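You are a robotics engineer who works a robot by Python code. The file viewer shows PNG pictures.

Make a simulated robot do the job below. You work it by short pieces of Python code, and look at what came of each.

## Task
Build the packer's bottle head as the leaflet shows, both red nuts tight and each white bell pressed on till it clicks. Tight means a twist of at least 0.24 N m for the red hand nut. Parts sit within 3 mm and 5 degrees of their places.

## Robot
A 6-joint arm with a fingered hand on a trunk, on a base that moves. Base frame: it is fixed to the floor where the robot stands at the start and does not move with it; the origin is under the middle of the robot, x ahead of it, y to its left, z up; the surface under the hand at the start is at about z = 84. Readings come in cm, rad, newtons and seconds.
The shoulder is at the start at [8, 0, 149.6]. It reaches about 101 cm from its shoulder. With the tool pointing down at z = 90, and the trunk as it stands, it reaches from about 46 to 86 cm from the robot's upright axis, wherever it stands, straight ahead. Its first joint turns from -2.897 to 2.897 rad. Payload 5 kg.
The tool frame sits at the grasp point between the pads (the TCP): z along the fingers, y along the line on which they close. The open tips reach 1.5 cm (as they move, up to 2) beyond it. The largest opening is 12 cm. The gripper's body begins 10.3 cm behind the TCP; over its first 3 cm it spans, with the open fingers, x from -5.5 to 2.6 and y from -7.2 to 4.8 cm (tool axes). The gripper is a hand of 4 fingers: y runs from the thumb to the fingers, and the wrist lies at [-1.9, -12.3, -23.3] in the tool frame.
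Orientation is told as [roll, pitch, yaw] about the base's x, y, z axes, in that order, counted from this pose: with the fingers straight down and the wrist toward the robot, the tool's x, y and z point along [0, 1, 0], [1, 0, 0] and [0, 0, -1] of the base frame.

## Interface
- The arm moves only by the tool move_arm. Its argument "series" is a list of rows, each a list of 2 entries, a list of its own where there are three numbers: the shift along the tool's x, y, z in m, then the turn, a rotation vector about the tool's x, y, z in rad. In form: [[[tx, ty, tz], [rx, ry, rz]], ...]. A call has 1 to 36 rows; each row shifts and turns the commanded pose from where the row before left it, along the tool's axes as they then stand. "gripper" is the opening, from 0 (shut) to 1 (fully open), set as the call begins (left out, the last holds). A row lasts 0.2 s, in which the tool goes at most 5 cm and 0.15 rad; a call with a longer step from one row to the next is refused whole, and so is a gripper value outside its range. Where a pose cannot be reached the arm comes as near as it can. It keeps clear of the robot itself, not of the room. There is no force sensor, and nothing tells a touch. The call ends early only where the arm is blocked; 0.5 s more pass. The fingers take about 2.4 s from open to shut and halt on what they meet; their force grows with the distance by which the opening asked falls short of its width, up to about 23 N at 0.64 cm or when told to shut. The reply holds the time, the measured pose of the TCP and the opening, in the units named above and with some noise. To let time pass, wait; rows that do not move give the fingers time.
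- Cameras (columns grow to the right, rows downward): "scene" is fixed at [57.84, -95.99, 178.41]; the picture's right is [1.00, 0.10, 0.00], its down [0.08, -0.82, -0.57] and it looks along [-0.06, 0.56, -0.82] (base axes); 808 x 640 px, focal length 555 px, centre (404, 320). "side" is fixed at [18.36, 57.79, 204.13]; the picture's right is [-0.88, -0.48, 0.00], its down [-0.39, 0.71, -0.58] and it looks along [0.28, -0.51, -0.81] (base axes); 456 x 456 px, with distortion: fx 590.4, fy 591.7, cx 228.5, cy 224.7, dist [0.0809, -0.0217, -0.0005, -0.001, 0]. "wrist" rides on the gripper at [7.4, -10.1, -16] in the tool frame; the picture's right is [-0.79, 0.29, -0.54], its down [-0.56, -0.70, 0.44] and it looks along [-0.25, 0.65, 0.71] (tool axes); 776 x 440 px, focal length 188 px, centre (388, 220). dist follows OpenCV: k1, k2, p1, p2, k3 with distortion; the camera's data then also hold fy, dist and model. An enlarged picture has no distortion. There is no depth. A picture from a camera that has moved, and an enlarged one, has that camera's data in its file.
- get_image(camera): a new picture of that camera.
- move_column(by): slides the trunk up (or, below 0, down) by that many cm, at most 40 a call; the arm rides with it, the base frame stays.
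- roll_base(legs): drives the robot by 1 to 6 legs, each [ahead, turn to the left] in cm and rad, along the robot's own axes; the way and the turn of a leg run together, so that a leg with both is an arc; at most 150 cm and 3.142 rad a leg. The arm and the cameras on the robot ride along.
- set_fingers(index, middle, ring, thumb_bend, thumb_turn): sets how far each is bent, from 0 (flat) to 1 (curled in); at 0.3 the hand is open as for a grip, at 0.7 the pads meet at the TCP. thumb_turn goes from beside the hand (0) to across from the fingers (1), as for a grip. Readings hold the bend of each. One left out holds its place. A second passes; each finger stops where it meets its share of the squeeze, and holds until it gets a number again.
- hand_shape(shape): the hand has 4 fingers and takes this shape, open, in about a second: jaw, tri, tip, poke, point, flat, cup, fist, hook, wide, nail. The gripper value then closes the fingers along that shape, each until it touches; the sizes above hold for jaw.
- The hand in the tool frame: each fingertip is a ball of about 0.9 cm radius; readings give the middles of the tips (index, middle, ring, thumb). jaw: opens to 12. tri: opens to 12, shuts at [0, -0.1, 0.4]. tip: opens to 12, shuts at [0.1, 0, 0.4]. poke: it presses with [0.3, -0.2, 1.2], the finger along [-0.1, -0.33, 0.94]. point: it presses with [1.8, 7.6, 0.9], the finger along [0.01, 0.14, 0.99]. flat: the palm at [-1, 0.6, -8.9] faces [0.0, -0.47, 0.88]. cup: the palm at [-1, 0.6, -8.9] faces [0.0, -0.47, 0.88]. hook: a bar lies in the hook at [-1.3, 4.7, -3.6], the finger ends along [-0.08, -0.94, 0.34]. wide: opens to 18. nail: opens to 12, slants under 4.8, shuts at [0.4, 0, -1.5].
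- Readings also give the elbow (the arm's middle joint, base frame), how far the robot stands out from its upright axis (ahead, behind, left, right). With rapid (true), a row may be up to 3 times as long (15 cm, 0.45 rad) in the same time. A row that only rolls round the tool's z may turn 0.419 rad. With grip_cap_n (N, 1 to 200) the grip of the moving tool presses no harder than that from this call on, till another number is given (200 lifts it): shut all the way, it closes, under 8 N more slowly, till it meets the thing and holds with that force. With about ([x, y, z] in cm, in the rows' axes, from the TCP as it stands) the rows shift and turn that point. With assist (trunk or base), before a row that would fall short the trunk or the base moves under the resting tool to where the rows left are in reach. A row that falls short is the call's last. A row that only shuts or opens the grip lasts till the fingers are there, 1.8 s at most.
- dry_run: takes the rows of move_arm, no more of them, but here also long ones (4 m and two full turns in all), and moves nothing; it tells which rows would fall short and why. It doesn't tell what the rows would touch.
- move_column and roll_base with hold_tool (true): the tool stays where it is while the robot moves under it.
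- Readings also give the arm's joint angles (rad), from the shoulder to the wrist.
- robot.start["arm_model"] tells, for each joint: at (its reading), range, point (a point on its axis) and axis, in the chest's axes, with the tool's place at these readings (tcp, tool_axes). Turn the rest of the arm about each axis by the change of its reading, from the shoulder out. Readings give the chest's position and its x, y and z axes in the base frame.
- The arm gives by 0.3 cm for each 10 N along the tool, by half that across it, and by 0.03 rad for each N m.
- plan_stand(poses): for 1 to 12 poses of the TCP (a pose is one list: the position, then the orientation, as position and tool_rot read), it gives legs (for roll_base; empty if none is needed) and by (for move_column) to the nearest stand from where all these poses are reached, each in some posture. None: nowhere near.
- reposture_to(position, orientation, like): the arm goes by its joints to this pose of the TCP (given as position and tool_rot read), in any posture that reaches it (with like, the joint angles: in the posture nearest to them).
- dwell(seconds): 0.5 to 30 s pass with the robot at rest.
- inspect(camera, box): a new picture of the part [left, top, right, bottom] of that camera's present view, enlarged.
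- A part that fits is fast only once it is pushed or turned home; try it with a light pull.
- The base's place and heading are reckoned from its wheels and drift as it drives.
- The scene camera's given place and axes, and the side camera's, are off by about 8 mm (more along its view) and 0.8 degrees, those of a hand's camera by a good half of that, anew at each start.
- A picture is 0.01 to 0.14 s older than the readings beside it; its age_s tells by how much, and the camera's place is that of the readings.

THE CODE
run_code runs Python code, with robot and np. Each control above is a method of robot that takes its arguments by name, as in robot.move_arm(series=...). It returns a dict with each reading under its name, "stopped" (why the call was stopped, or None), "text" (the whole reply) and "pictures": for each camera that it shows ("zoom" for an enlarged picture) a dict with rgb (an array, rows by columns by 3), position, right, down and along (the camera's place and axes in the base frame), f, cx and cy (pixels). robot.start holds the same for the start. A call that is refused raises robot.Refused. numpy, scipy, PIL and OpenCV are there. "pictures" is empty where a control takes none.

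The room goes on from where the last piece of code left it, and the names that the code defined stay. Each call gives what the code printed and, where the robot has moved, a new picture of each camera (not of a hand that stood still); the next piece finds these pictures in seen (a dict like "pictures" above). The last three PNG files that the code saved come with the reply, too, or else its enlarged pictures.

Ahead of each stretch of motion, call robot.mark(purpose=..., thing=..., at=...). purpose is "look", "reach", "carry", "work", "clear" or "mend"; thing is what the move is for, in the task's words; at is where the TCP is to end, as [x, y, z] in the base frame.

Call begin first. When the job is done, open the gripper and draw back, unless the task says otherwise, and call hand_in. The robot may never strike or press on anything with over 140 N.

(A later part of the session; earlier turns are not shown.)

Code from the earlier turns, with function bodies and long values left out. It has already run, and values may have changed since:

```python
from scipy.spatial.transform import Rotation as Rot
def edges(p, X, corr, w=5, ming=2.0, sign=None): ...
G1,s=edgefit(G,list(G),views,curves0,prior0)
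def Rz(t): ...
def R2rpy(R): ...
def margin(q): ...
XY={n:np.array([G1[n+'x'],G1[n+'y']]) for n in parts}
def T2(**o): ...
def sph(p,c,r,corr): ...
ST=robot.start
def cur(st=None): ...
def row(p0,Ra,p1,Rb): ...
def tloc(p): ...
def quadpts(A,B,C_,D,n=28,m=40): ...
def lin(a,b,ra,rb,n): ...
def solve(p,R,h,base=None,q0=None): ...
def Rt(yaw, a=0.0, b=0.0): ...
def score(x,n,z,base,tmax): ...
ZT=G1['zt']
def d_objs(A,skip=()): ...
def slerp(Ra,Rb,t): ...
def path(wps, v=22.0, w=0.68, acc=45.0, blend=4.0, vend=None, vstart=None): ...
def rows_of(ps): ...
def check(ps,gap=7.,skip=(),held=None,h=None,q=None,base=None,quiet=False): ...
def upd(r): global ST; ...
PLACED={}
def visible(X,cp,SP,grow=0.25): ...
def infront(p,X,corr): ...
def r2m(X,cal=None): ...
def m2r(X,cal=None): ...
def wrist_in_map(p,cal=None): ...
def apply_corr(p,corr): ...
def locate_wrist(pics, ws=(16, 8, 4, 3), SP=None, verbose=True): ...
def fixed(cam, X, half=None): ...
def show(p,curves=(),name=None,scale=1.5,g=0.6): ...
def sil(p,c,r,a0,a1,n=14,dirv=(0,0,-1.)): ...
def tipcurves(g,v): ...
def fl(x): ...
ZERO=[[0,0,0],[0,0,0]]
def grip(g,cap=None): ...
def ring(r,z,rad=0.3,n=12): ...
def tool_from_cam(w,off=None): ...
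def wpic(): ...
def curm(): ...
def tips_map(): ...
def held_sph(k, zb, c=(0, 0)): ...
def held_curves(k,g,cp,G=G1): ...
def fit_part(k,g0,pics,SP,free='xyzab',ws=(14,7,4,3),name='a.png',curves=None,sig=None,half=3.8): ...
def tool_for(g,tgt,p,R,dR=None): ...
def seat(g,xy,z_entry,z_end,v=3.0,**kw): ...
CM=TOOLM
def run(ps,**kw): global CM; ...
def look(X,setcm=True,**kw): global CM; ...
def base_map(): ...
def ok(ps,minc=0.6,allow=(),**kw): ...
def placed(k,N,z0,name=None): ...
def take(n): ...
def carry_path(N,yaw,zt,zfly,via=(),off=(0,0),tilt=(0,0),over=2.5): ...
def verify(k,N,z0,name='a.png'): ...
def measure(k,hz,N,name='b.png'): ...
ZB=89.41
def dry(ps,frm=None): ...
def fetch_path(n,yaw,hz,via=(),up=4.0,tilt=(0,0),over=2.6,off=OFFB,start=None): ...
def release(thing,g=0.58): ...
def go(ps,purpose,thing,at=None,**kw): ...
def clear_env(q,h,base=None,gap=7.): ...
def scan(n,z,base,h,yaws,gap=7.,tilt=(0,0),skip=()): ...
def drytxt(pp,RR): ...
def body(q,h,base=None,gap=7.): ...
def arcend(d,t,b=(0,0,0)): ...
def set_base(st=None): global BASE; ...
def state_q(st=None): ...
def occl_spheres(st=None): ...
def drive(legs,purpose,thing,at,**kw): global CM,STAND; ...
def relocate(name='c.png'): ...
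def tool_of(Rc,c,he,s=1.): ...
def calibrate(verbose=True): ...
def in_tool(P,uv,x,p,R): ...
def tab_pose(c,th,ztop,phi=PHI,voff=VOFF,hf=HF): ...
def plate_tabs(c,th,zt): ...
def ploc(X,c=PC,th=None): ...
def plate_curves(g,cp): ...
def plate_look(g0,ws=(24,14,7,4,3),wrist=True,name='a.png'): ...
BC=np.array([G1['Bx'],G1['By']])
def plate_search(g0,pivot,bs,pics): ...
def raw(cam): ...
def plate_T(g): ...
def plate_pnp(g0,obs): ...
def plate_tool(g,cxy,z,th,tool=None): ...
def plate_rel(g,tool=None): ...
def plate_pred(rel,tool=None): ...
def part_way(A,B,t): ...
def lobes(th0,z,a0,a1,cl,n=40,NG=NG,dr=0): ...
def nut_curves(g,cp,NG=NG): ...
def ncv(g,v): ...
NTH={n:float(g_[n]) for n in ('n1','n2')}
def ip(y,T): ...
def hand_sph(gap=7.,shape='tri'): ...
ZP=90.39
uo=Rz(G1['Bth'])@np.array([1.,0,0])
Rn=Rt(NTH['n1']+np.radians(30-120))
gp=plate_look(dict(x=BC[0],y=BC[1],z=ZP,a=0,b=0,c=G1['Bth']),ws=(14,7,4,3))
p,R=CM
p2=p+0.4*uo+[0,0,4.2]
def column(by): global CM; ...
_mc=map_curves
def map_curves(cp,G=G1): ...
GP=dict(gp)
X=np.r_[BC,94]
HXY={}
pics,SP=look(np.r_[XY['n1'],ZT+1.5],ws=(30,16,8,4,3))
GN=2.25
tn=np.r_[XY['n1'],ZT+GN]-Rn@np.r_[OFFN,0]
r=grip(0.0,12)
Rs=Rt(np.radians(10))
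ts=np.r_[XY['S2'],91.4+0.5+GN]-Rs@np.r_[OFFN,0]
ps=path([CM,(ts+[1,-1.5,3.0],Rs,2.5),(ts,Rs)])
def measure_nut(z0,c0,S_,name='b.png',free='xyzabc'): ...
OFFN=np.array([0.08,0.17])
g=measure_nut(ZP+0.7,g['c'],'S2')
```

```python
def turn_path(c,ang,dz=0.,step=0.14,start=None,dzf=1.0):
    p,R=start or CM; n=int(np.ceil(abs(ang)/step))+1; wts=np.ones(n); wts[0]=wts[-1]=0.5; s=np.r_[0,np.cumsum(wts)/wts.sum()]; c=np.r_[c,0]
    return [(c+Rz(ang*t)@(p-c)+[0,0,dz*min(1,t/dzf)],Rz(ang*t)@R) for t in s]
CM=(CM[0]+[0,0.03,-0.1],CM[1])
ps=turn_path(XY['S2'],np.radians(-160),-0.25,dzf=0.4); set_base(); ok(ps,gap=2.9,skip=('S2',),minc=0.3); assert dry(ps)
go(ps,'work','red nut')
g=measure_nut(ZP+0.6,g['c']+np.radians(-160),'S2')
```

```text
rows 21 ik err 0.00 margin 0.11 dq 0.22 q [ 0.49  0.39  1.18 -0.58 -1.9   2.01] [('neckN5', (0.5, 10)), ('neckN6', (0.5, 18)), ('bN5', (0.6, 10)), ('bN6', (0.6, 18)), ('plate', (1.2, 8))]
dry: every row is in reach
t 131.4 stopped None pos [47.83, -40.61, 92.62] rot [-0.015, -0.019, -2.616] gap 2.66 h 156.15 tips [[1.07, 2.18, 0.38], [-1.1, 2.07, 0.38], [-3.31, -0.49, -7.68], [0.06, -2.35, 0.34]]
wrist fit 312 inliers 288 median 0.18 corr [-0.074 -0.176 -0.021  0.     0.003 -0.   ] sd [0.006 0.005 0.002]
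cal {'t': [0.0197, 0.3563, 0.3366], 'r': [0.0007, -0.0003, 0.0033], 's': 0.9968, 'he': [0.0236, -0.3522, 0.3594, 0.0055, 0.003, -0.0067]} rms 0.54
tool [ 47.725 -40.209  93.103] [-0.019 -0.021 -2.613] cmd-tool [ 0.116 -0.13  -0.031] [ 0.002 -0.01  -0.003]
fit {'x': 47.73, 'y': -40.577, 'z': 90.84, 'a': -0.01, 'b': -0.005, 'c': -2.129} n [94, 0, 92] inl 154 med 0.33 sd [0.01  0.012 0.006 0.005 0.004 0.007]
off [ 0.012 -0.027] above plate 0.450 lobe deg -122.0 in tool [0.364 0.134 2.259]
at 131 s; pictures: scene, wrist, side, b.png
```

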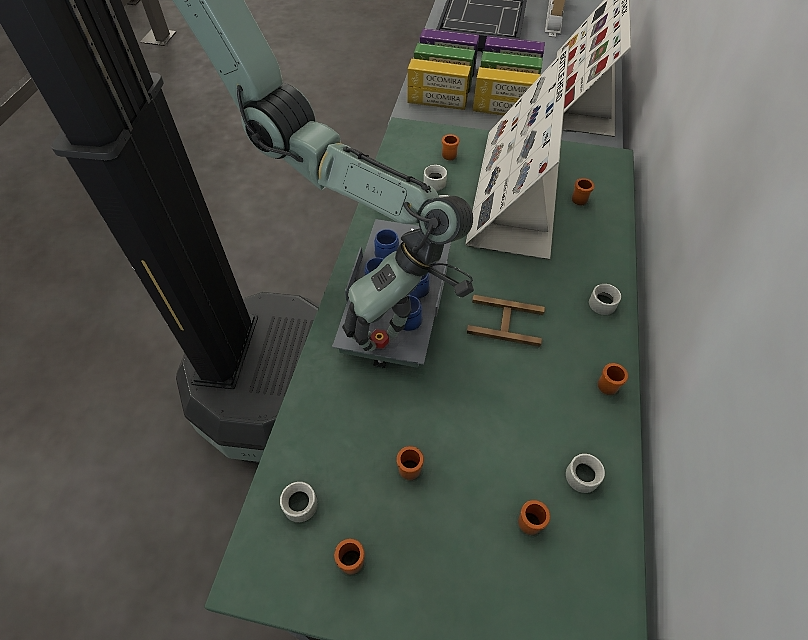

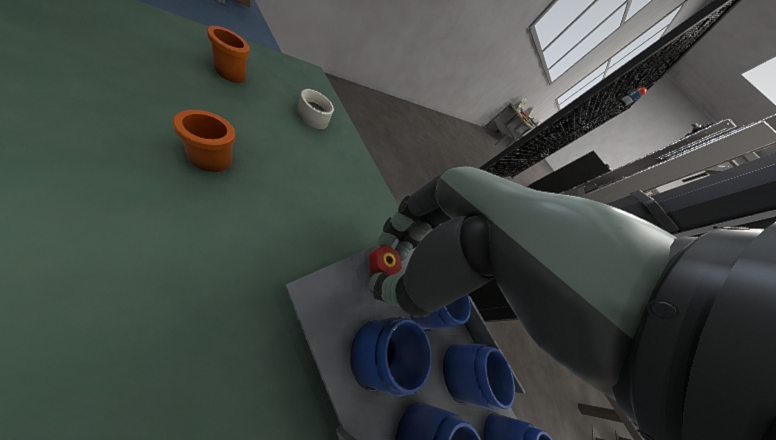

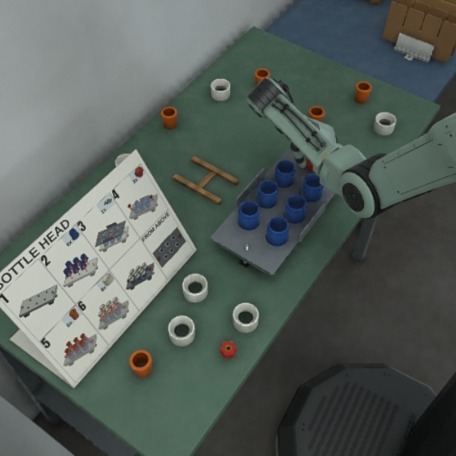

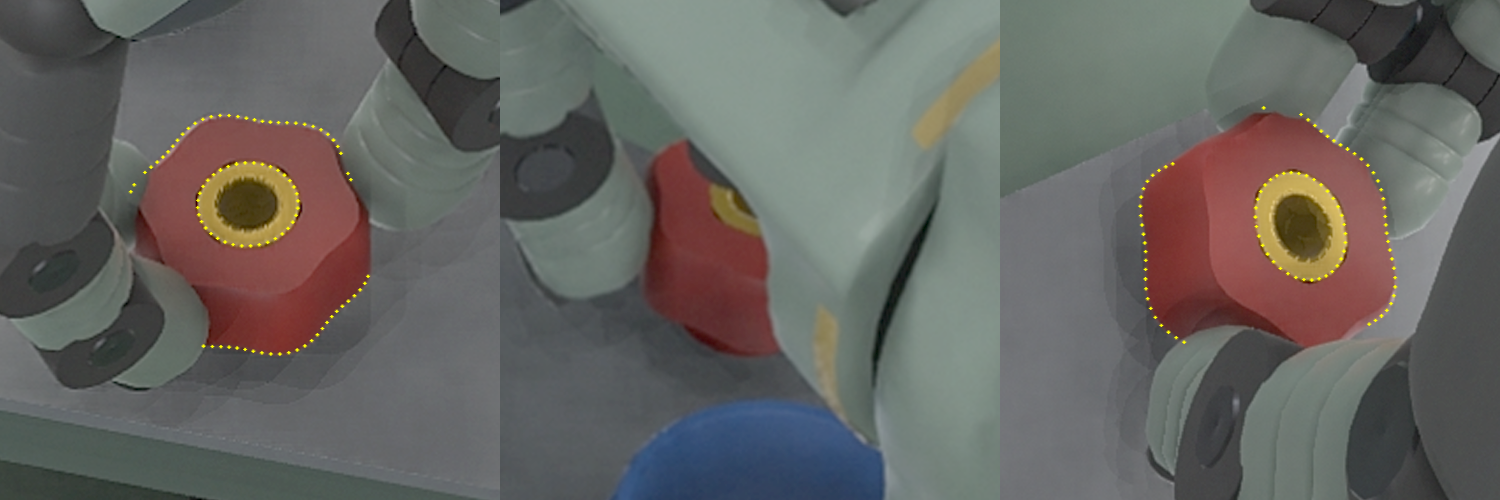

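```python
def back_path(c,yaw1,z1,hop=1.0,off=np.array([0.05,0.1]),step=0.145):
    p,R=CM; y0=R2rpy(R)[2]; R1=Rt(yaw1); ang=yaw1-y0; n=int(np.ceil(abs(ang)/step))+1; wts=np.ones(n); wts[0]=wts[-1]=0.5; s=np.r_[0,np.cumsum(wts)/wts.sum()]
    o0=R.T@(np.r_[c,p[2]]-p); D=Rt(y0).T@R; out=[]
    for t in s:
        k=min(1,t/0.2); Rr=Rt(y0+ang*t)@slerp(D,np.eye(3),t); o=o0*(1-k)+np.r_[off,0]*k
        zz=p[2]+(z1-p[2])*t+hop*np.clip(min(t,1-t)/0.15,0,1)
        out.append((np.r_[c,zz]-Rr@o,Rr))
    out[0]=CM; return out
nz=g['z']; nth=g['c']
grip(0.345)
ps=back_path(XY['S2'],np.radians(10),nz+GN); ok(ps,gap=4.1,skip=('S2',),minc=0.25); assert dry(ps)
run(ps)
OFFN=np.array([0.05,0.1])
g=measure_nut(nz,nth,'S2')
```

```text
t 132.9 stopped None pos [47.69, -40.7, 92.74] rot [-0.015, -0.019, -2.616] gap 4.09 h 156.15 tips [[1.09, 2.96, 0.39], [-1.12, 2.96, 0.5], [-3.37, -0.92, -6.59], [0.01, -3.07, 0.43]]
rows 21 ik err 0.00 margin 0.10 dq 0.21 q [ 0.98  0.16  1.51  0.59 -1.41 -1.19] [('neckN6', (0.1, 2)), ('neckN5', (0.3, 11)), ('bN6', (0.4, 2)), ('bN5', (0.6, 11)), ('plate', (1.2, 0))]
Traceback (most recent call last):
  File "code64", line 12, in <module>
    ps=back_path(XY['S2'],np.radians(10),nz+GN); ok(ps,gap=4.1,skip=('S2',),minc=0.25); assert dry(ps)
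                                                 ~~^^^^^^^^^^^^^^^^^^^^^^^^^^^^^^^^^^^
  File "code23", line 21, in ok
    assert ee<0.05 and mm>0.06 and not bad,(ee,mm,bad)
           ^^^^^^^^^^^^^^^^^^^^^^^^^^^^^^^
AssertionError: (np.float64(5.955987509654197e-05), np.float64(0.09880869703566253), {'neckN6': (0.1, 2)})
at 133 s; pictures: scene, wrist, side
```

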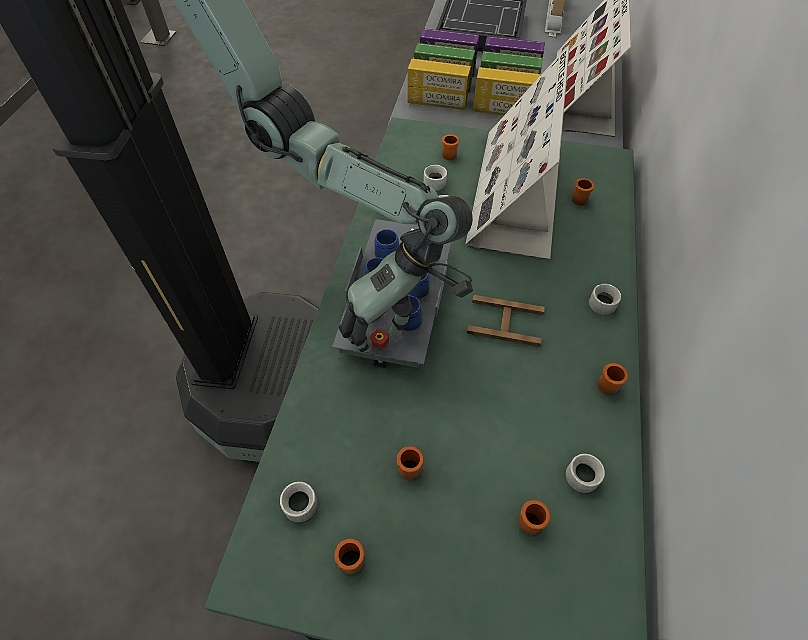

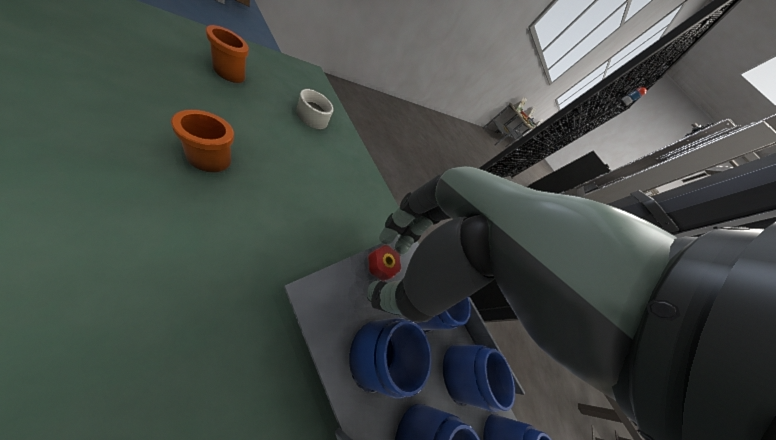

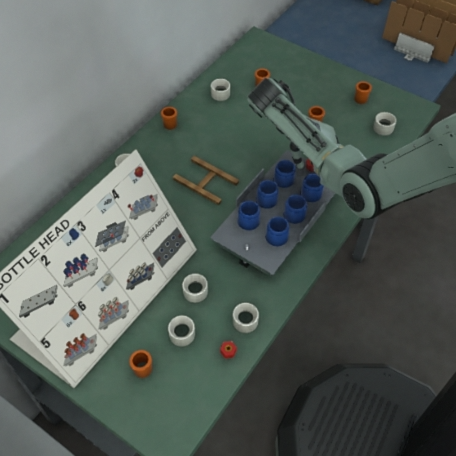

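```python
g=measure_nut(nz,nth,'S2',name='a.png'); nz=g['z']; nth=g['c']
def back_path(c,yaw1,z1,hop=2.0,off=np.array([0.05,0.1]),step=0.145):
    p,R=CM; y0=R2rpy(R)[2]; ang=yaw1-y0; n=int(np.ceil(abs(ang)/step))+3; wts=np.ones(n); wts[[0,-1]]=0.1; wts[[1,-2]]=0.45; s=np.r_[0,np.cumsum(wts)/wts.sum()]
    hz=np.ones(n+1); hz[[0,-1]]=0; hz[[1,-2]]=0.35; hz[[2,-3]]=0.82
    o0=R.T@(np.r_[c,p[2]]-p); D=Rt(y0).T@R; out=[]
    for t,hh in zip(s,hz):
        k=min(1,t/0.1); Rr=Rt(y0+ang*t)@slerp(D,np.eye(3),min(1,t/0.5)); o=o0*(1-k)+np.r_[off,0]*k
        out.append((np.r_[c,p[2]+(z1-p[2])*t+hop*hh]-Rr@o,Rr))
    out[0]=CM; return out
ps=back_path(XY['S2'],np.radians(10),nz+GN); ok(ps,gap=4.1,skip=('S2',),minc=0.35); assert dry(ps)
run(ps)
OFFN=np.array([0.05,0.1])
g=measure_nut(nz,nth,'S2')
```

```text
wrist fit 306 inliers 282 median 0.18 corr [ 0.052  0.026 -0.125 -0.001  0.001 -0.   ] sd [0.006 0.005 0.002]
cal {'t': [0.0351, 0.3725, 0.343], 'r': [0.0005, -0.0004, 0.0035], 's': 0.997, 'he': [0.0318, -0.3419, 0.3583, 0.0054, 0.0031, -0.0068]} rms 0.54
tool [ 47.609 -40.248  93.092] [-0.02  -0.021 -2.613] cmd-tool [0.116 0.039 0.01 ] [-0. -0.  0.]
fit {'x': 47.725, 'y': -40.587, 'z': 90.847, 'a': -0.013, 'b': -0.001, 'c': -2.117} n [107, 0, 102] inl 171 med 0.30 sd [0.009 0.009 0.005 0.004 0.004 0.007]
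off [ 0.007 -0.037] above plate 0.457 lobe deg -121.3 in tool [0.396 0.023 2.238]
rows 23 ik err 0.00 margin 0.09 dq 0.20 q [ 0.98  0.16  1.51  0.59 -1.41 -1.19] [('bN6', (0.6, 0)), ('neckN6', (0.6, 0)), ('neckN5', (0.8, 12)), ('bN5', (1.1, 12)), ('plate', (1.2, 0))]
dry: every row is in reach
t 137.9 stopped None pos [47.8, -41.12, 92.82] rot [0.003, -0.004, 0.169] gap 4.09 h 156.15 tips [[1.09, 2.96, 0.39], [-1.12, 2.96, 0.5], [-3.33, -0.79, -6.49], [0.01, -3.07, 0.43]]
wrist fit 517 inliers 424 median 0.27 corr [ 0.137  0.076 -0.007 -0.     0.001  0.001] sd [0.003 0.003 0.003]
cal {'t': [0.0311, 0.3535, 0.3498], 'r': [0.0005, -0.0003, 0.0039], 's': 0.9969, 'he': [0.038, -0.3371, 0.3595, 0.0055, 0.003, -0.0069]} rms 0.54
tool [ 47.887 -40.865  93.14 ] [ 0.001 -0.006  0.172] cmd-tool [-0.259  0.248 -0.043] [-0.002  0.005  0.003]
fit {'x': 47.706, 'y': -40.544, 'z': 90.83, 'a': 0.002, 'b': 0.007, 'c': -2.13} n [26, 104, 97] inl 200 med 0.27 sd [0.009 0.009 0.005 0.004 0.005 0.005]
off [-0.012  0.006] above plate 0.440 lobe deg -122.0 in tool [ 0.343 -0.136  2.31 ]
at 138 s; pictures: scene, wrist, side, a.png, b.png
```

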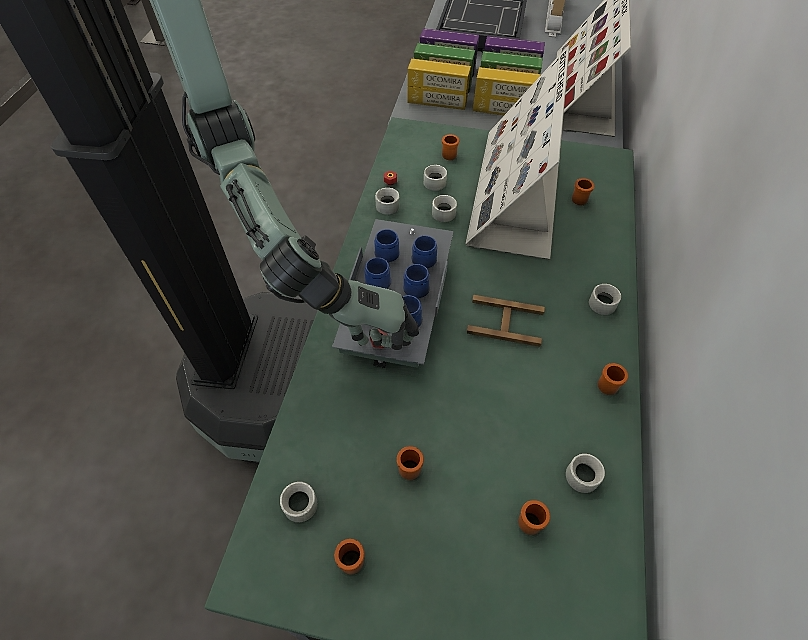

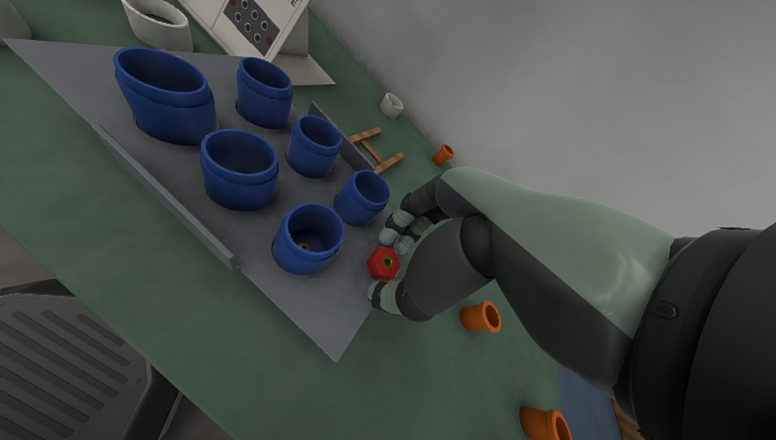

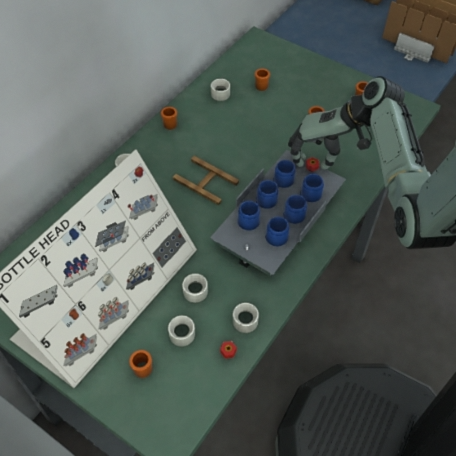

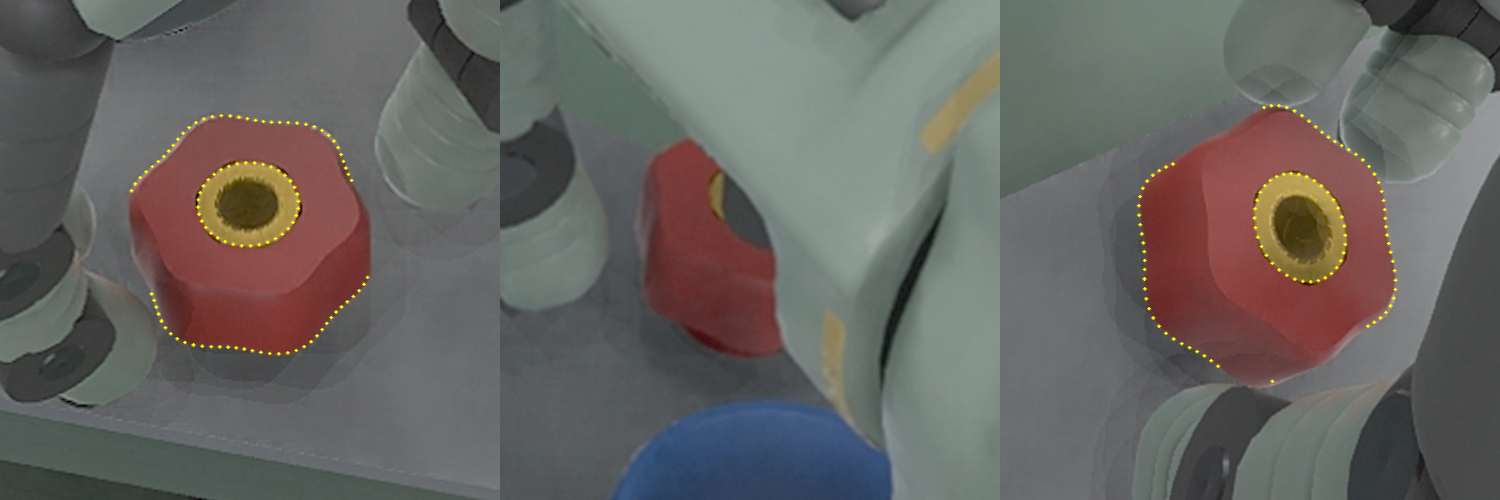

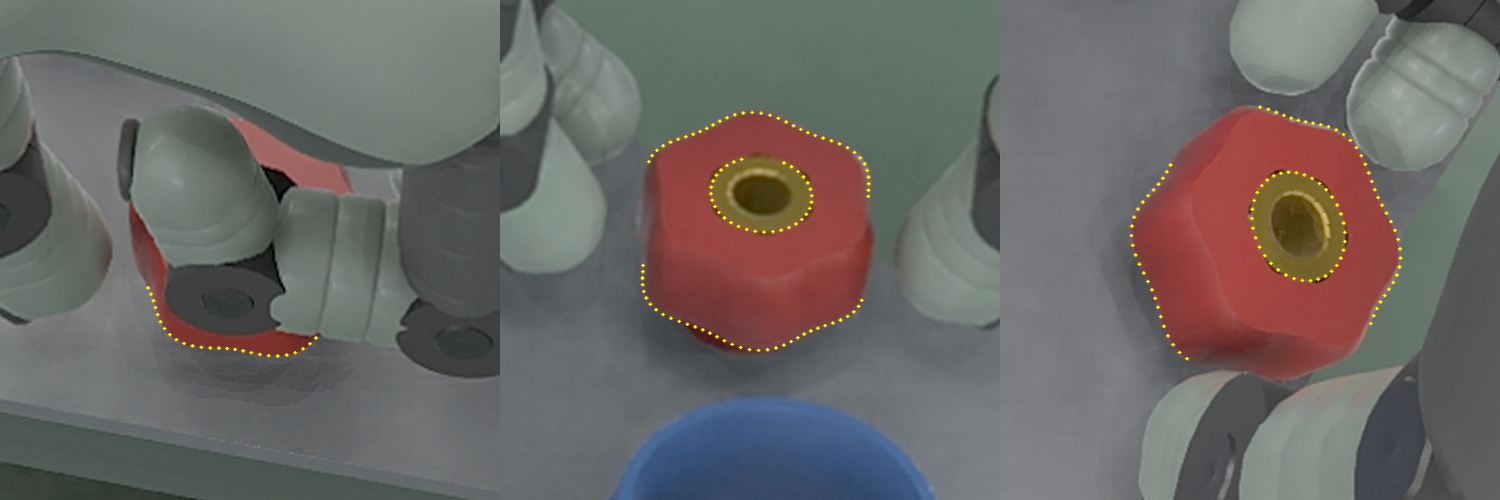

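```python
KE={'S2':(np.radians(10),np.radians(-150),np.array([-0.26,0.25,0]))}
def comp(ps,S_):
    y0,y1,e=KE[S_]; yy=np.unwrap([R2rpy(R)[2] for p,R in ps]); return [(p-e*(y-yy[0])/(y1-y0),R) for (p,R),y in zip(ps,yy)]
def run_c(ps,S_,**kw):
    global CM
    r=run(comp(ps,S_),**kw); CM=ps[-1]; return r
def regrip(S_,z,cap):
    global CM
    p,R=CM; R1=Rt(R2rpy(R)[2]); p1=np.r_[XY[S_],z]-R1@np.r_[OFFN,0]
    r=upd(robot.move_arm(series=[row(p,R,p1,R1),ZERO],gripper=0.0,grip_cap_n=cap)); CM=(p1,R1); return r
OFFN=np.array([0.1,0.12]); nz=g['z']; nth=g['c']
r=regrip('S2',nz+GN,12)
ps=turn_path(XY['S2'],np.radians(-160),-0.1,step=0.145); ok(ps,gap=2.9,skip=('S2',),minc=0.3)
run_c(ps,'S2')
g=measure_nut(nz-0.1,nth+np.radians(-160),'S2')
```

```text
t 138.9 stopped None pos [47.56, -40.94, 92.7] rot [0.001, -0.004, 0.169] gap 2.52 h 156.15 tips [[1.16, 2.23, 0.44], [-1.16, 2.26, 0.53], [-3.33, -0.79, -6.49], [0.01, -2.31, 0.45]]
rows 21 ik err 0.00 margin 0.11 dq 0.21 q [ 0.49  0.37  1.2  -0.57 -1.89  2.02] [('neckN5', (0.6, 10)), ('neckN6', (0.6, 18)), ('bN5', (0.7, 10)), ('bN6', (0.7, 18)), ('plate', (1.1, 19))]
t 143.5 stopped None pos [47.9, -40.99, 92.55] rot [0.005, -0.003, -2.625] gap 2.34 h 156.13 tips [[1.21, 2.05, 0.55], [-1.14, 2.19, 0.53], [-3.28, -0.51, -7.77], [-0.01, -2.25, 0.16]]
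wrist fit 314 inliers 290 median 0.19 corr [-0.033  0.011 -0.078 -0.005  0.003  0.002] sd [0.006 0.005 0.002]
cal {'t': [0.0369, 0.3484, 0.3504], 'r': [0.0002, -0.0002, 0.0042], 's': 0.997, 'he': [0.0341, -0.3352, 0.3554, 0.0053, 0.0031, -0.0069]} rms 0.57
tool [ 47.78  -40.496  93.019] [ 0.003 -0.005 -2.62 ] cmd-tool [-0.007  0.093 -0.039] [ 0.005 -0.003 -0.   ]
fit {'x': 47.712, 'y': -40.599, 'z': 90.788, 'a': -0.02, 'b': 0.004, 'c': -4.904} n [91, 6, 93] inl 150 med 0.30 sd [0.01  0.014 0.006 0.006 0.004 0.009]
off [-0.006 -0.049] above plate 0.398 lobe deg -281.0 in tool [0.049 0.099 2.232]
at 143 s; pictures: scene, wrist, side, b.png
```

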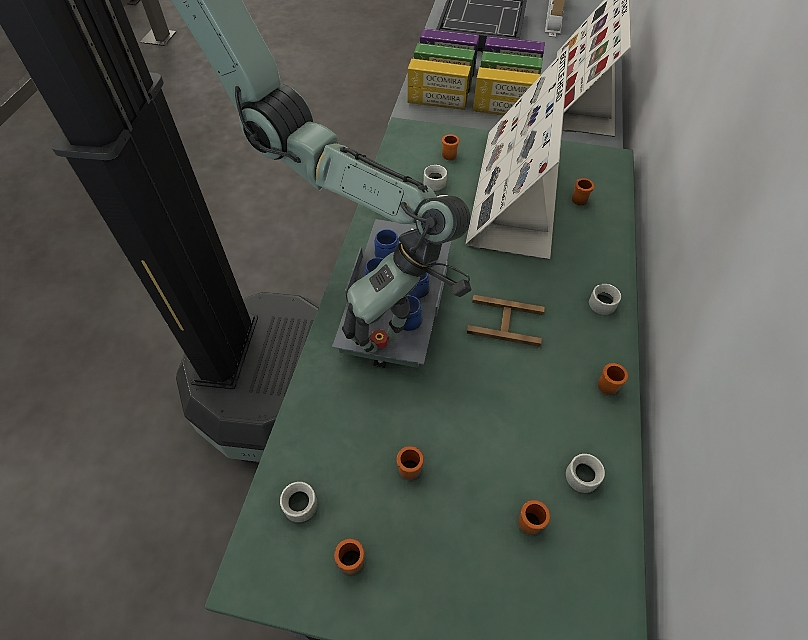

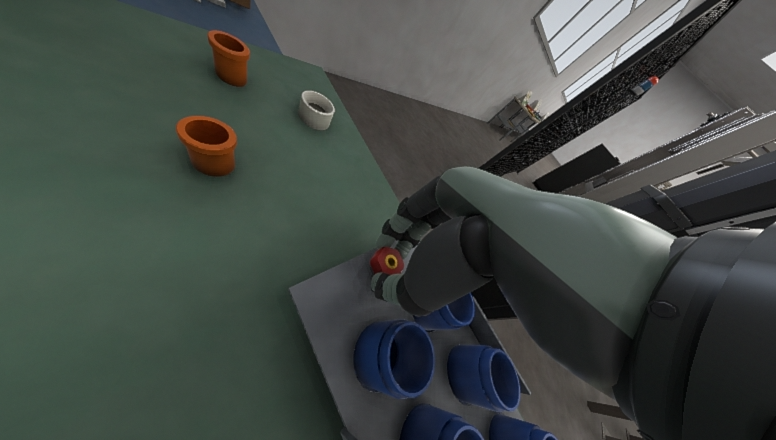

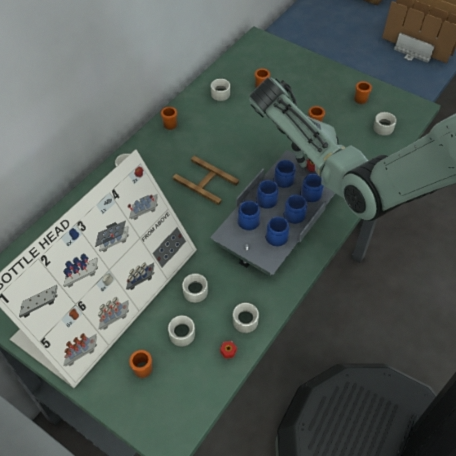

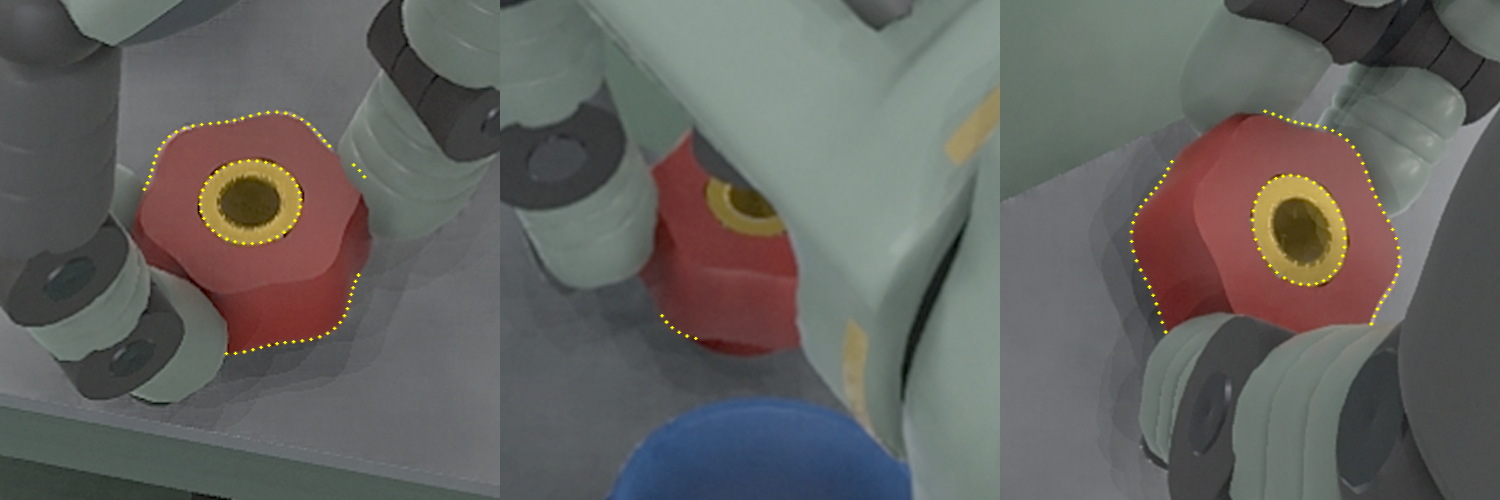

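```python
import io,contextlib
def quiet(f,*a,**k):
    b=io.StringIO()
    with contextlib.redirect_stdout(b): return f(*a,**k)
def stroke(S_,nz,nth,y0,ang,cap=12,hop=2.0,minc=0.3,name='b.png'):
    quiet(grip,0.345)
    ps=back_path(XY[S_],y0,nz+GN,hop=hop,off=OFFN); quiet(ok,ps,gap=4.1,skip=(S_,),minc=minc); quiet(run_c,ps,S_)
    quiet(regrip,S_,nz+GN,cap)
    dz=min(0.125*abs(ang)/2/np.pi,max(nz-ZP,0))
    ps=turn_path(XY[S_],ang,-dz-0.02,step=0.145); quiet(ok,ps,gap=2.9,skip=(S_,),minc=minc); r=quiet(run_c,ps,S_); cm=CM
    g=quiet(measure_nut,nz-dz,nth+ang,S_,name=name)
    p,R=CM
    print('t',r['t'],'above %.3f'%(g['z']-ZP),'lag deg %.1f'%np.degrees(g['c']-nth-ang),'off',np.round([g['x']-XY[S_][0],g['y']-XY[S_][1]],2),'cmd-tool',cm[0]-p,'yaw',round(float(np.degrees(R2rpy(R)[2])),1),'gap',r['finger_gap'],r['fingertips'])
    return g
for i in range(3):
    nth0=g['c']; g=stroke('S2',g['z'],g['c'],np.radians(10),np.radians(-160))
    if abs(g['c']-nth0-np.radians(-160))>0.15: break
```

```text
t 156.5 above 0.343 lag deg 8.9 off [ 0.   -0.05] cmd-tool [-0.061 -0.083 -0.047] yaw -149.9 gap 2.73 [[1.17, 2.16, 0.4], [-1.18, 2.39, 0.46], [-3.29, -0.51, -7.76], [0.01, -2.19, 0.24]]
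at 157 s; pictures: scene, wrist, side, b.png
```

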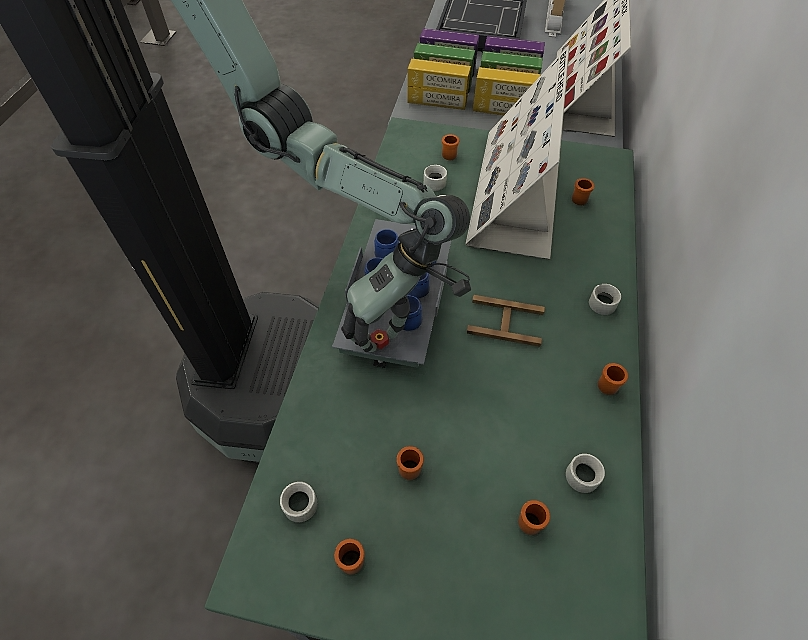

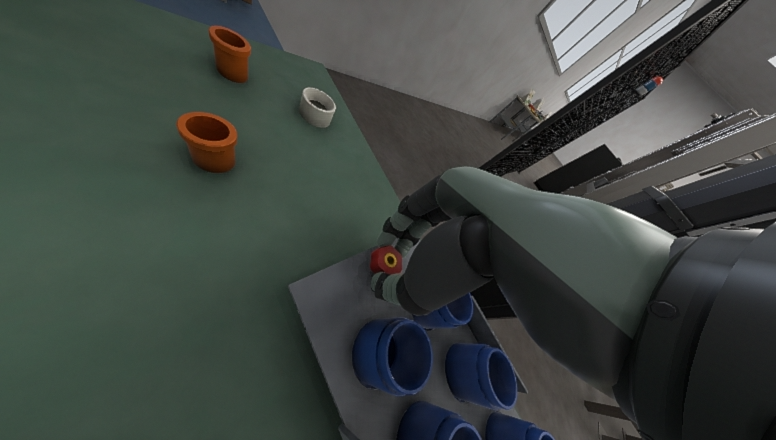

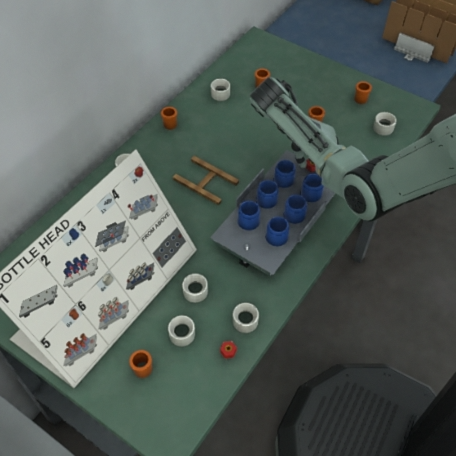

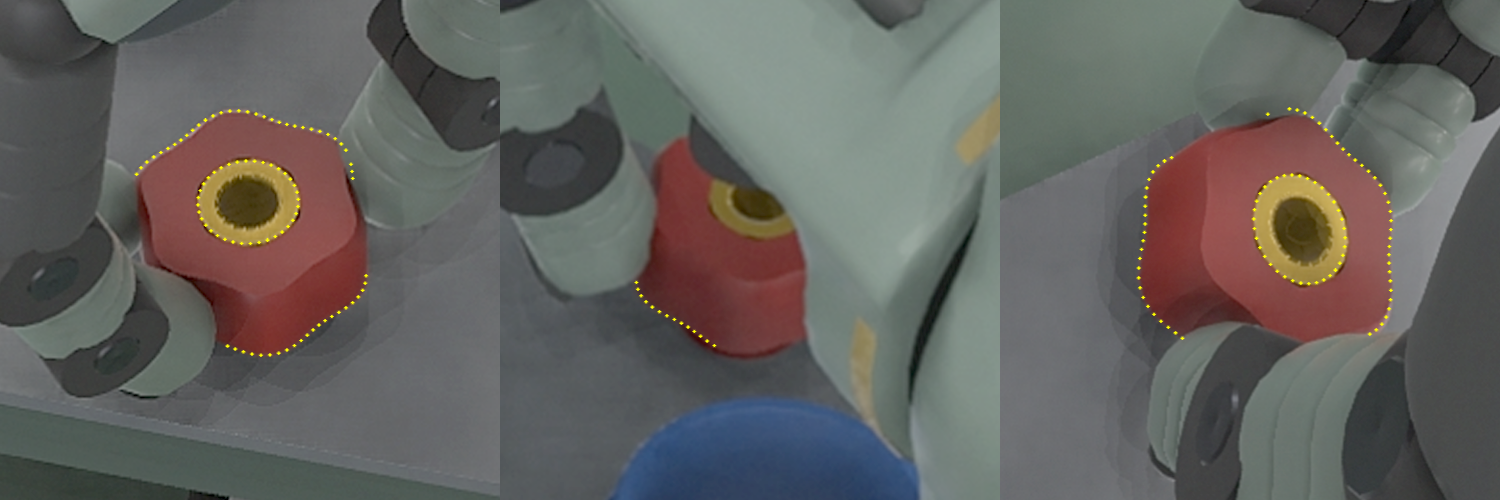

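```python
for i in range(4):
    g0=g; g=stroke('S2',g['z'],g['c'],np.radians(10),np.radians(-160))
    if abs(g['c']-g0['c']-np.radians(-160))>0.27 or g0['z']-g['z']<0.03: break
```

```text
t 169.4 above 0.289 lag deg 5.3 off [-0.01 -0.06] cmd-tool [-0.021  0.054 -0.118] yaw -150.2 gap 2.59 [[1.1, 2.1, 0.43], [-1.1, 2.24, 0.54], [-3.27, -0.54, -7.83], [-0.09, -2.28, 0.24]]
t 182.1 above 0.237 lag deg 8.4 off [ 0.01 -0.05] cmd-tool [ 0.018 -0.147 -0.196] yaw -150.2 gap 2.71 [[1.05, 2.26, 0.57], [-1.29, 2.19, 0.45], [-3.34, -0.41, -7.81], [-0.13, -2.1, 0.32]]
t 194.7 above 0.190 lag deg 11.1 off [-0.01 -0.05] cmd-tool [-0.048  0.154 -0.076] yaw -149.7 gap 2.51 [[1.24, 1.84, 0.51], [-1.17, 2.25, 0.47], [-3.34, -0.5, -7.74], [0.01, -2.28, 0.28]]
t 207.8 above 0.131 lag deg 0.6 off [-0.   -0.06] cmd-tool [ 0.084  0.033 -0.069] yaw -150.0 gap 2.42 [[1.24, 2.16, 0.47], [-1.11, 2.3, 0.48], [-3.25, -0.46, -7.69], [-0.03, -2.2, 0.39]]
at 208 s; pictures: scene, wrist, side, b.png
```

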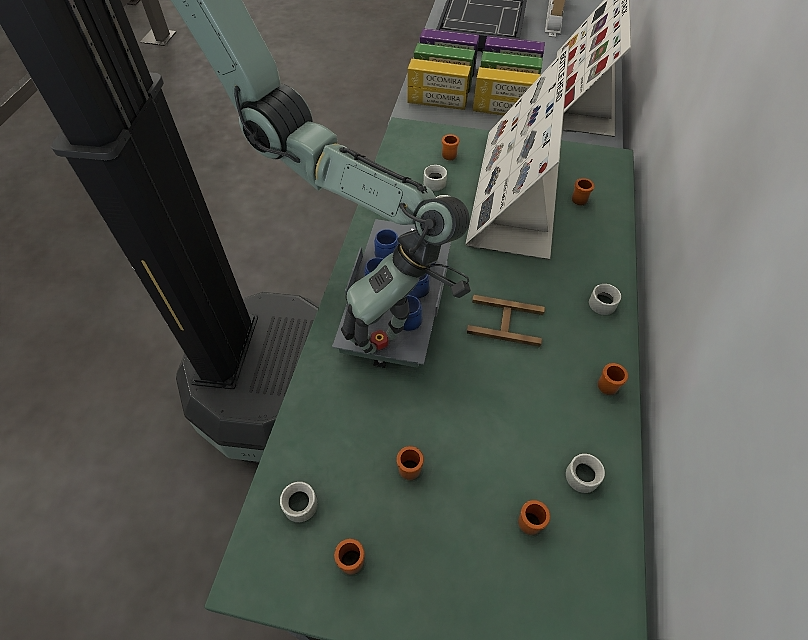

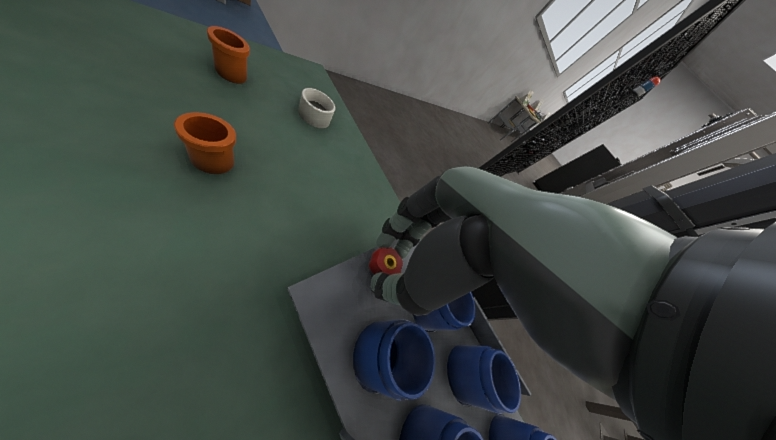

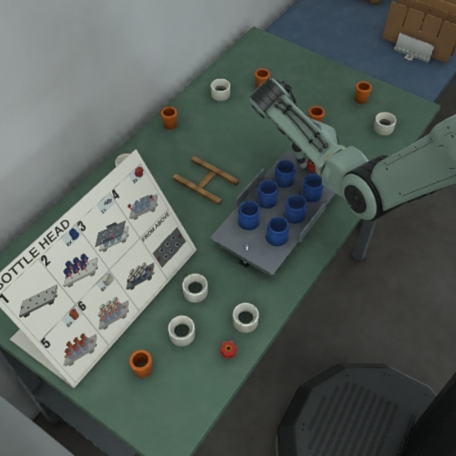

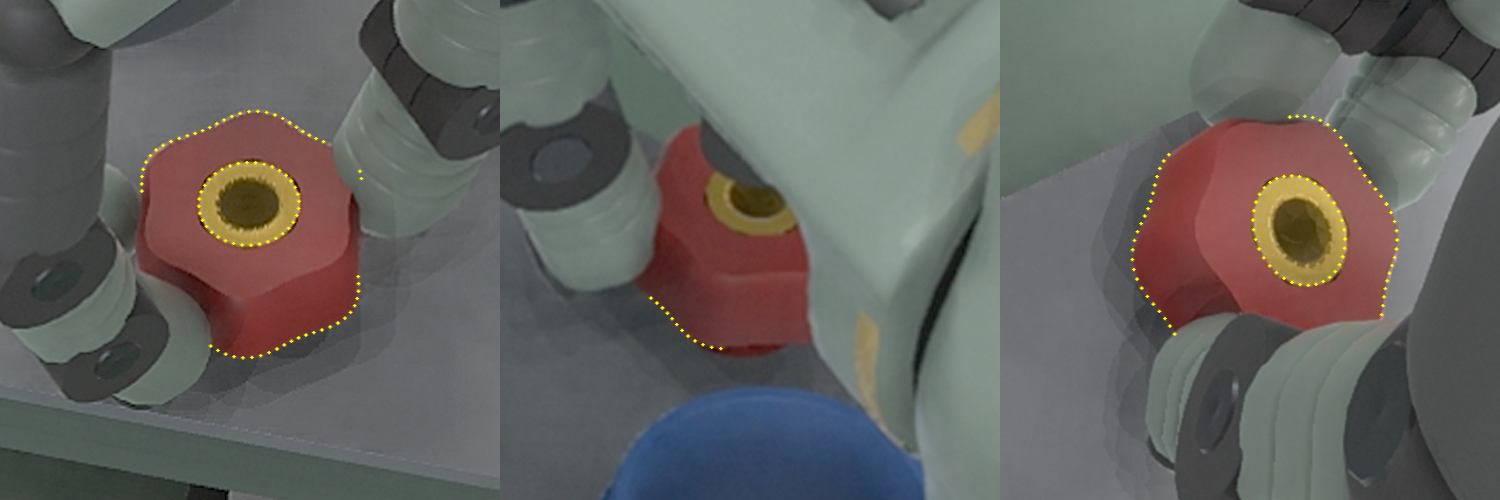

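```python
for i in range(2):
    g0=g; g=stroke('S2',g['z'],g['c'],np.radians(10),np.radians(-160))
    if abs(g['c']-g0['c']-np.radians(-160))>0.27 or g0['z']-g['z']<0.035: break
```

```text
t 220.8 above 0.079 lag deg 2.1 off [ 0.01 -0.05] cmd-tool [ 0.074 -0.039 -0.147] yaw -150.1 gap 2.4 [[1.27, 2.04, 0.44], [-1.12, 2.01, 0.37], [-3.48, -0.49, -7.71], [-0.06, -2.37, 0.33]]
t 233.7 above 0.020 lag deg -0.3 off [ 0.   -0.03] cmd-tool [-0.041  0.099  0.038] yaw -149.7 gap 2.32 [[1.27, 2.0, 0.53], [-1.28, 2.1, 0.43], [-3.33, -0.37, -7.79], [0.13, -2.24, 0.31]]
at 234 s; pictures: scene, wrist, side, b.png
```

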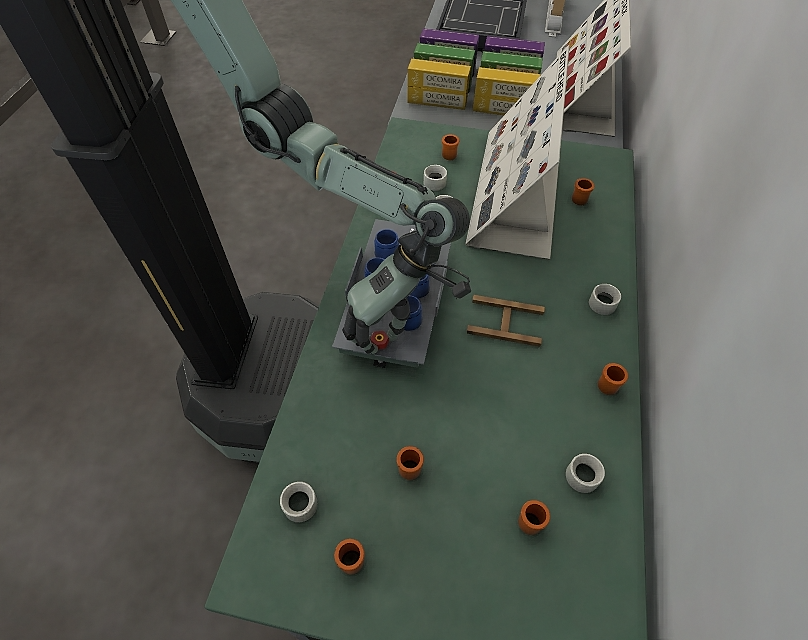

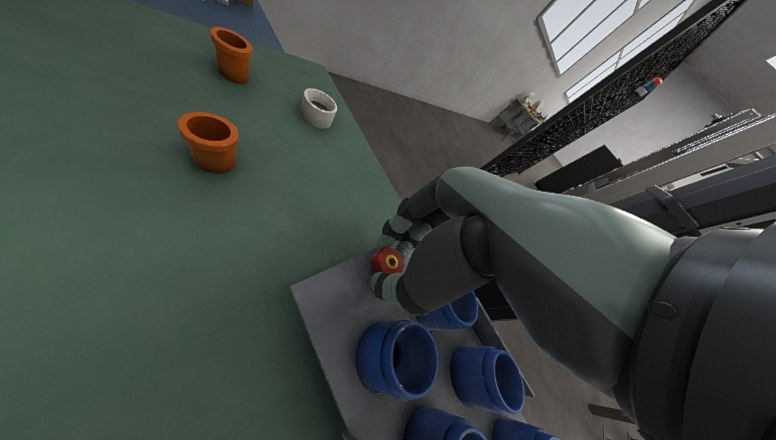

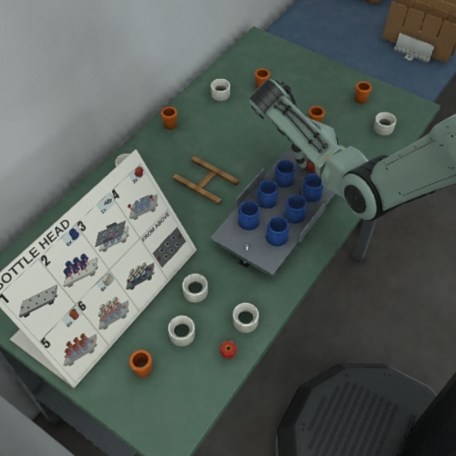

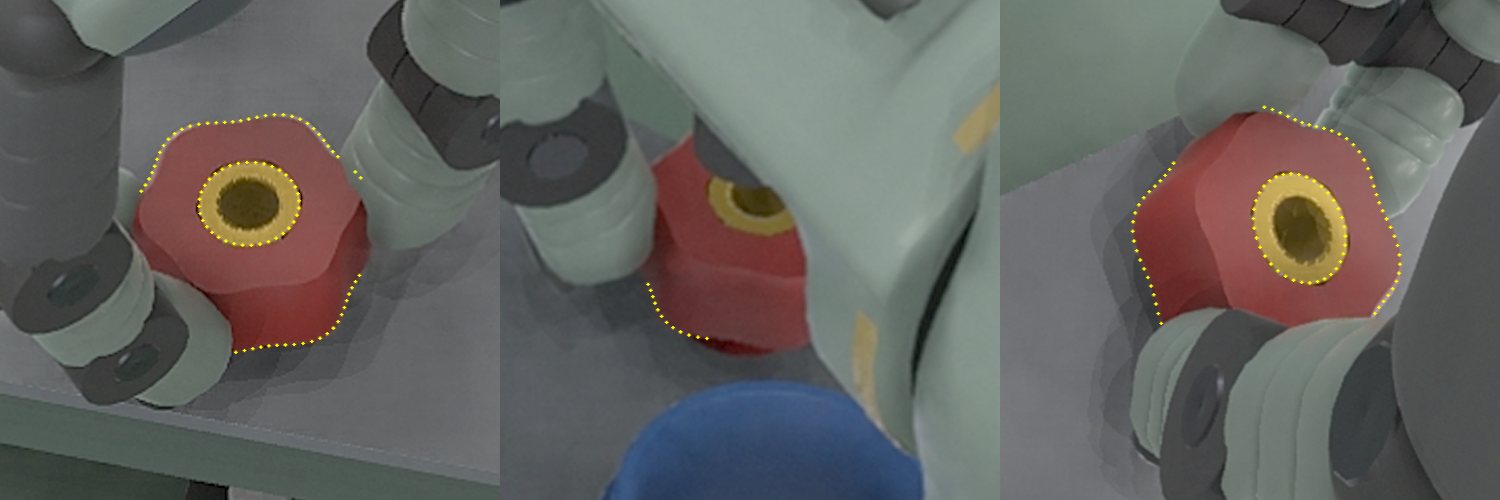

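```python
def valley_yaw(c,lo,hi):
    ys=[c+np.radians(30+60*k) for k in range(-60,60)]; return max(y for y in ys if np.radians(lo)<=y<=np.radians(hi))
def part_turn(S_,g,deg,step=0.12,name='b.png'):
    ang=np.radians(deg); y0=R2rpy(CM[1])[2]
    ps=turn_path(XY[S_],ang,-0.125*abs(deg)/360*0.5,step=step); quiet(ok,ps,gap=2.9,skip=(S_,),minc=0.3); r=quiet(run_c,ps,S_); cm=CM
    p=CM[0]; pics,SP=quiet(look,np.r_[XY[S_],ZP+1.5])
    sc=[]; cand=np.radians(np.arange(-28,32,4))
    for d in cand:
        gg=dict(x=XY[S_][0],y=XY[S_][1]-0.03,z=g['z'],a=0,b=0,c=g['c']+ang/2+d)
        sc.append(sum(visible(X,P['position'],SP,0.1)[edges(P,X,None,1.5*P['f']/np.linalg.norm(P['position']-p)/35,ming=3)[0]].sum() for P in pics for X in nut_curves(gg,P['position'])[1:]))
    gg['c']=g['c']+ang/2+cand[np.argmax(sc)]
    g2=quiet(fit_part,'n',gg,pics,SP,name=name,curves=nut_curves,half=3,free='xyzabc',ws=(6,4,3))
    print('hand turned %.1f (cmd %.1f) nut turned %.1f (mod 60)'%(np.degrees((R2rpy(CM[1])[2]-y0+np.pi)%(2*np.pi)-np.pi),deg,np.degrees(g2['c']-g['c'])),'above %.3f'%(g2['z']-ZP),'yaw err',Rot.from_matrix(cm[1]@CM[1].T).as_rotvec(),'gap',r['finger_gap'],r['fingertips'],'yaw %.1f'%np.degrees(R2rpy(CM[1])[2]))
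    return g2
y0=valley_yaw(g['c'],-45,15); print(np.degrees(y0))
grip(0.345)
ps=back_path(XY['S2'],y0,ZP+GN-0.05,off=OFFN); ok(ps,gap=4.1,skip=('S2',),minc=0.3); run_c(ps,'S2')
regrip('S2',ZP+GN-0.05,200)
g=measure_nut(g['z'],g['c'],'S2',name='a.png')
g=part_turn('S2',g,-50)
```

```text
-14.949695690164159
t 235.3 stopped None pos [47.97, -40.94, 92.41] rot [-0.003, 0.003, -2.615] gap 4.25 h 156.23 tips [[1.13, 3.0, 0.53], [-1.06, 2.94, 0.4], [-3.31, -0.93, -6.65], [0.05, -3.06, 0.23]]
rows 20 ik err 0.00 margin 0.12 dq 0.20 q [ 0.92  0.04  1.63  0.41 -1.18 -0.73] [('neckN6', (0.5, 4)), ('neckN5', (0.5, 12)), ('bN6', (0.6, 0)), ('plate', (0.8, 20)), ('bN5', (0.9, 12))]
t 239.7 stopped None pos [47.58, -40.88, 92.09] rot [0.008, -0.005, -0.261] gap 4.25 h 156.23 tips [[1.13, 3.0, 0.53], [-1.1, 3.04, 0.56], [-3.32, -0.89, -6.43], [0.05, -3.06, 0.23]]
t 241.2 stopped None pos [47.6, -40.87, 92.08] rot [0.008, -0.005, -0.263] gap 2.72 h 156.23 tips [[1.09, 2.0, 0.48], [-1.18, 1.96, 0.52], [-3.32, -0.79, -6.88], [0.0, -2.52, 0.33]]
wrist fit 484 inliers 420 median 0.26 corr [-0.087 -0.101  0.094 -0.001 -0.     0.001] sd [0.003 0.002 0.002]
cal {'t': [0.0205, 0.3124, 0.3463], 'r': [-0.0001, -0.0005, 0.0047], 's': 0.9966, 'he': [0.0157, -0.3669, 0.3564, 0.0053, 0.0035, -0.0067]} rms 0.59
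tool [ 47.667 -40.645  92.499] [ 0.006 -0.007 -0.26 ] cmd-tool [-0.09   0.029  0.091] [-0.004  0.009 -0.001]
fit {'x': 47.687, 'y': -40.544, 'z': 90.405, 'a': 0.003, 'b': 0.016, 'c': -23.842} n [3, 99, 94] inl 176 med 0.27 sd [0.012 0.013 0.014 0.004 0.005 0.007]
off [-0.031  0.006] above plate 0.015 lobe deg -1366.1 in tool [ 0.091 -0.022  2.094]
hand turned -50.1 (cmd -50.0) nut turned -48.5 (mod 60) above -0.007 yaw err [0.002 0.001 0.001] gap 2.54 [[1.2, 1.87, 0.35], [-1.18, 1.96, 0.52], [-3.28, -0.5, -7.79], [0.0, -2.52, 0.33]] yaw -64.9
at 244 s; pictures: scene, wrist, side, a.png, b.png
```

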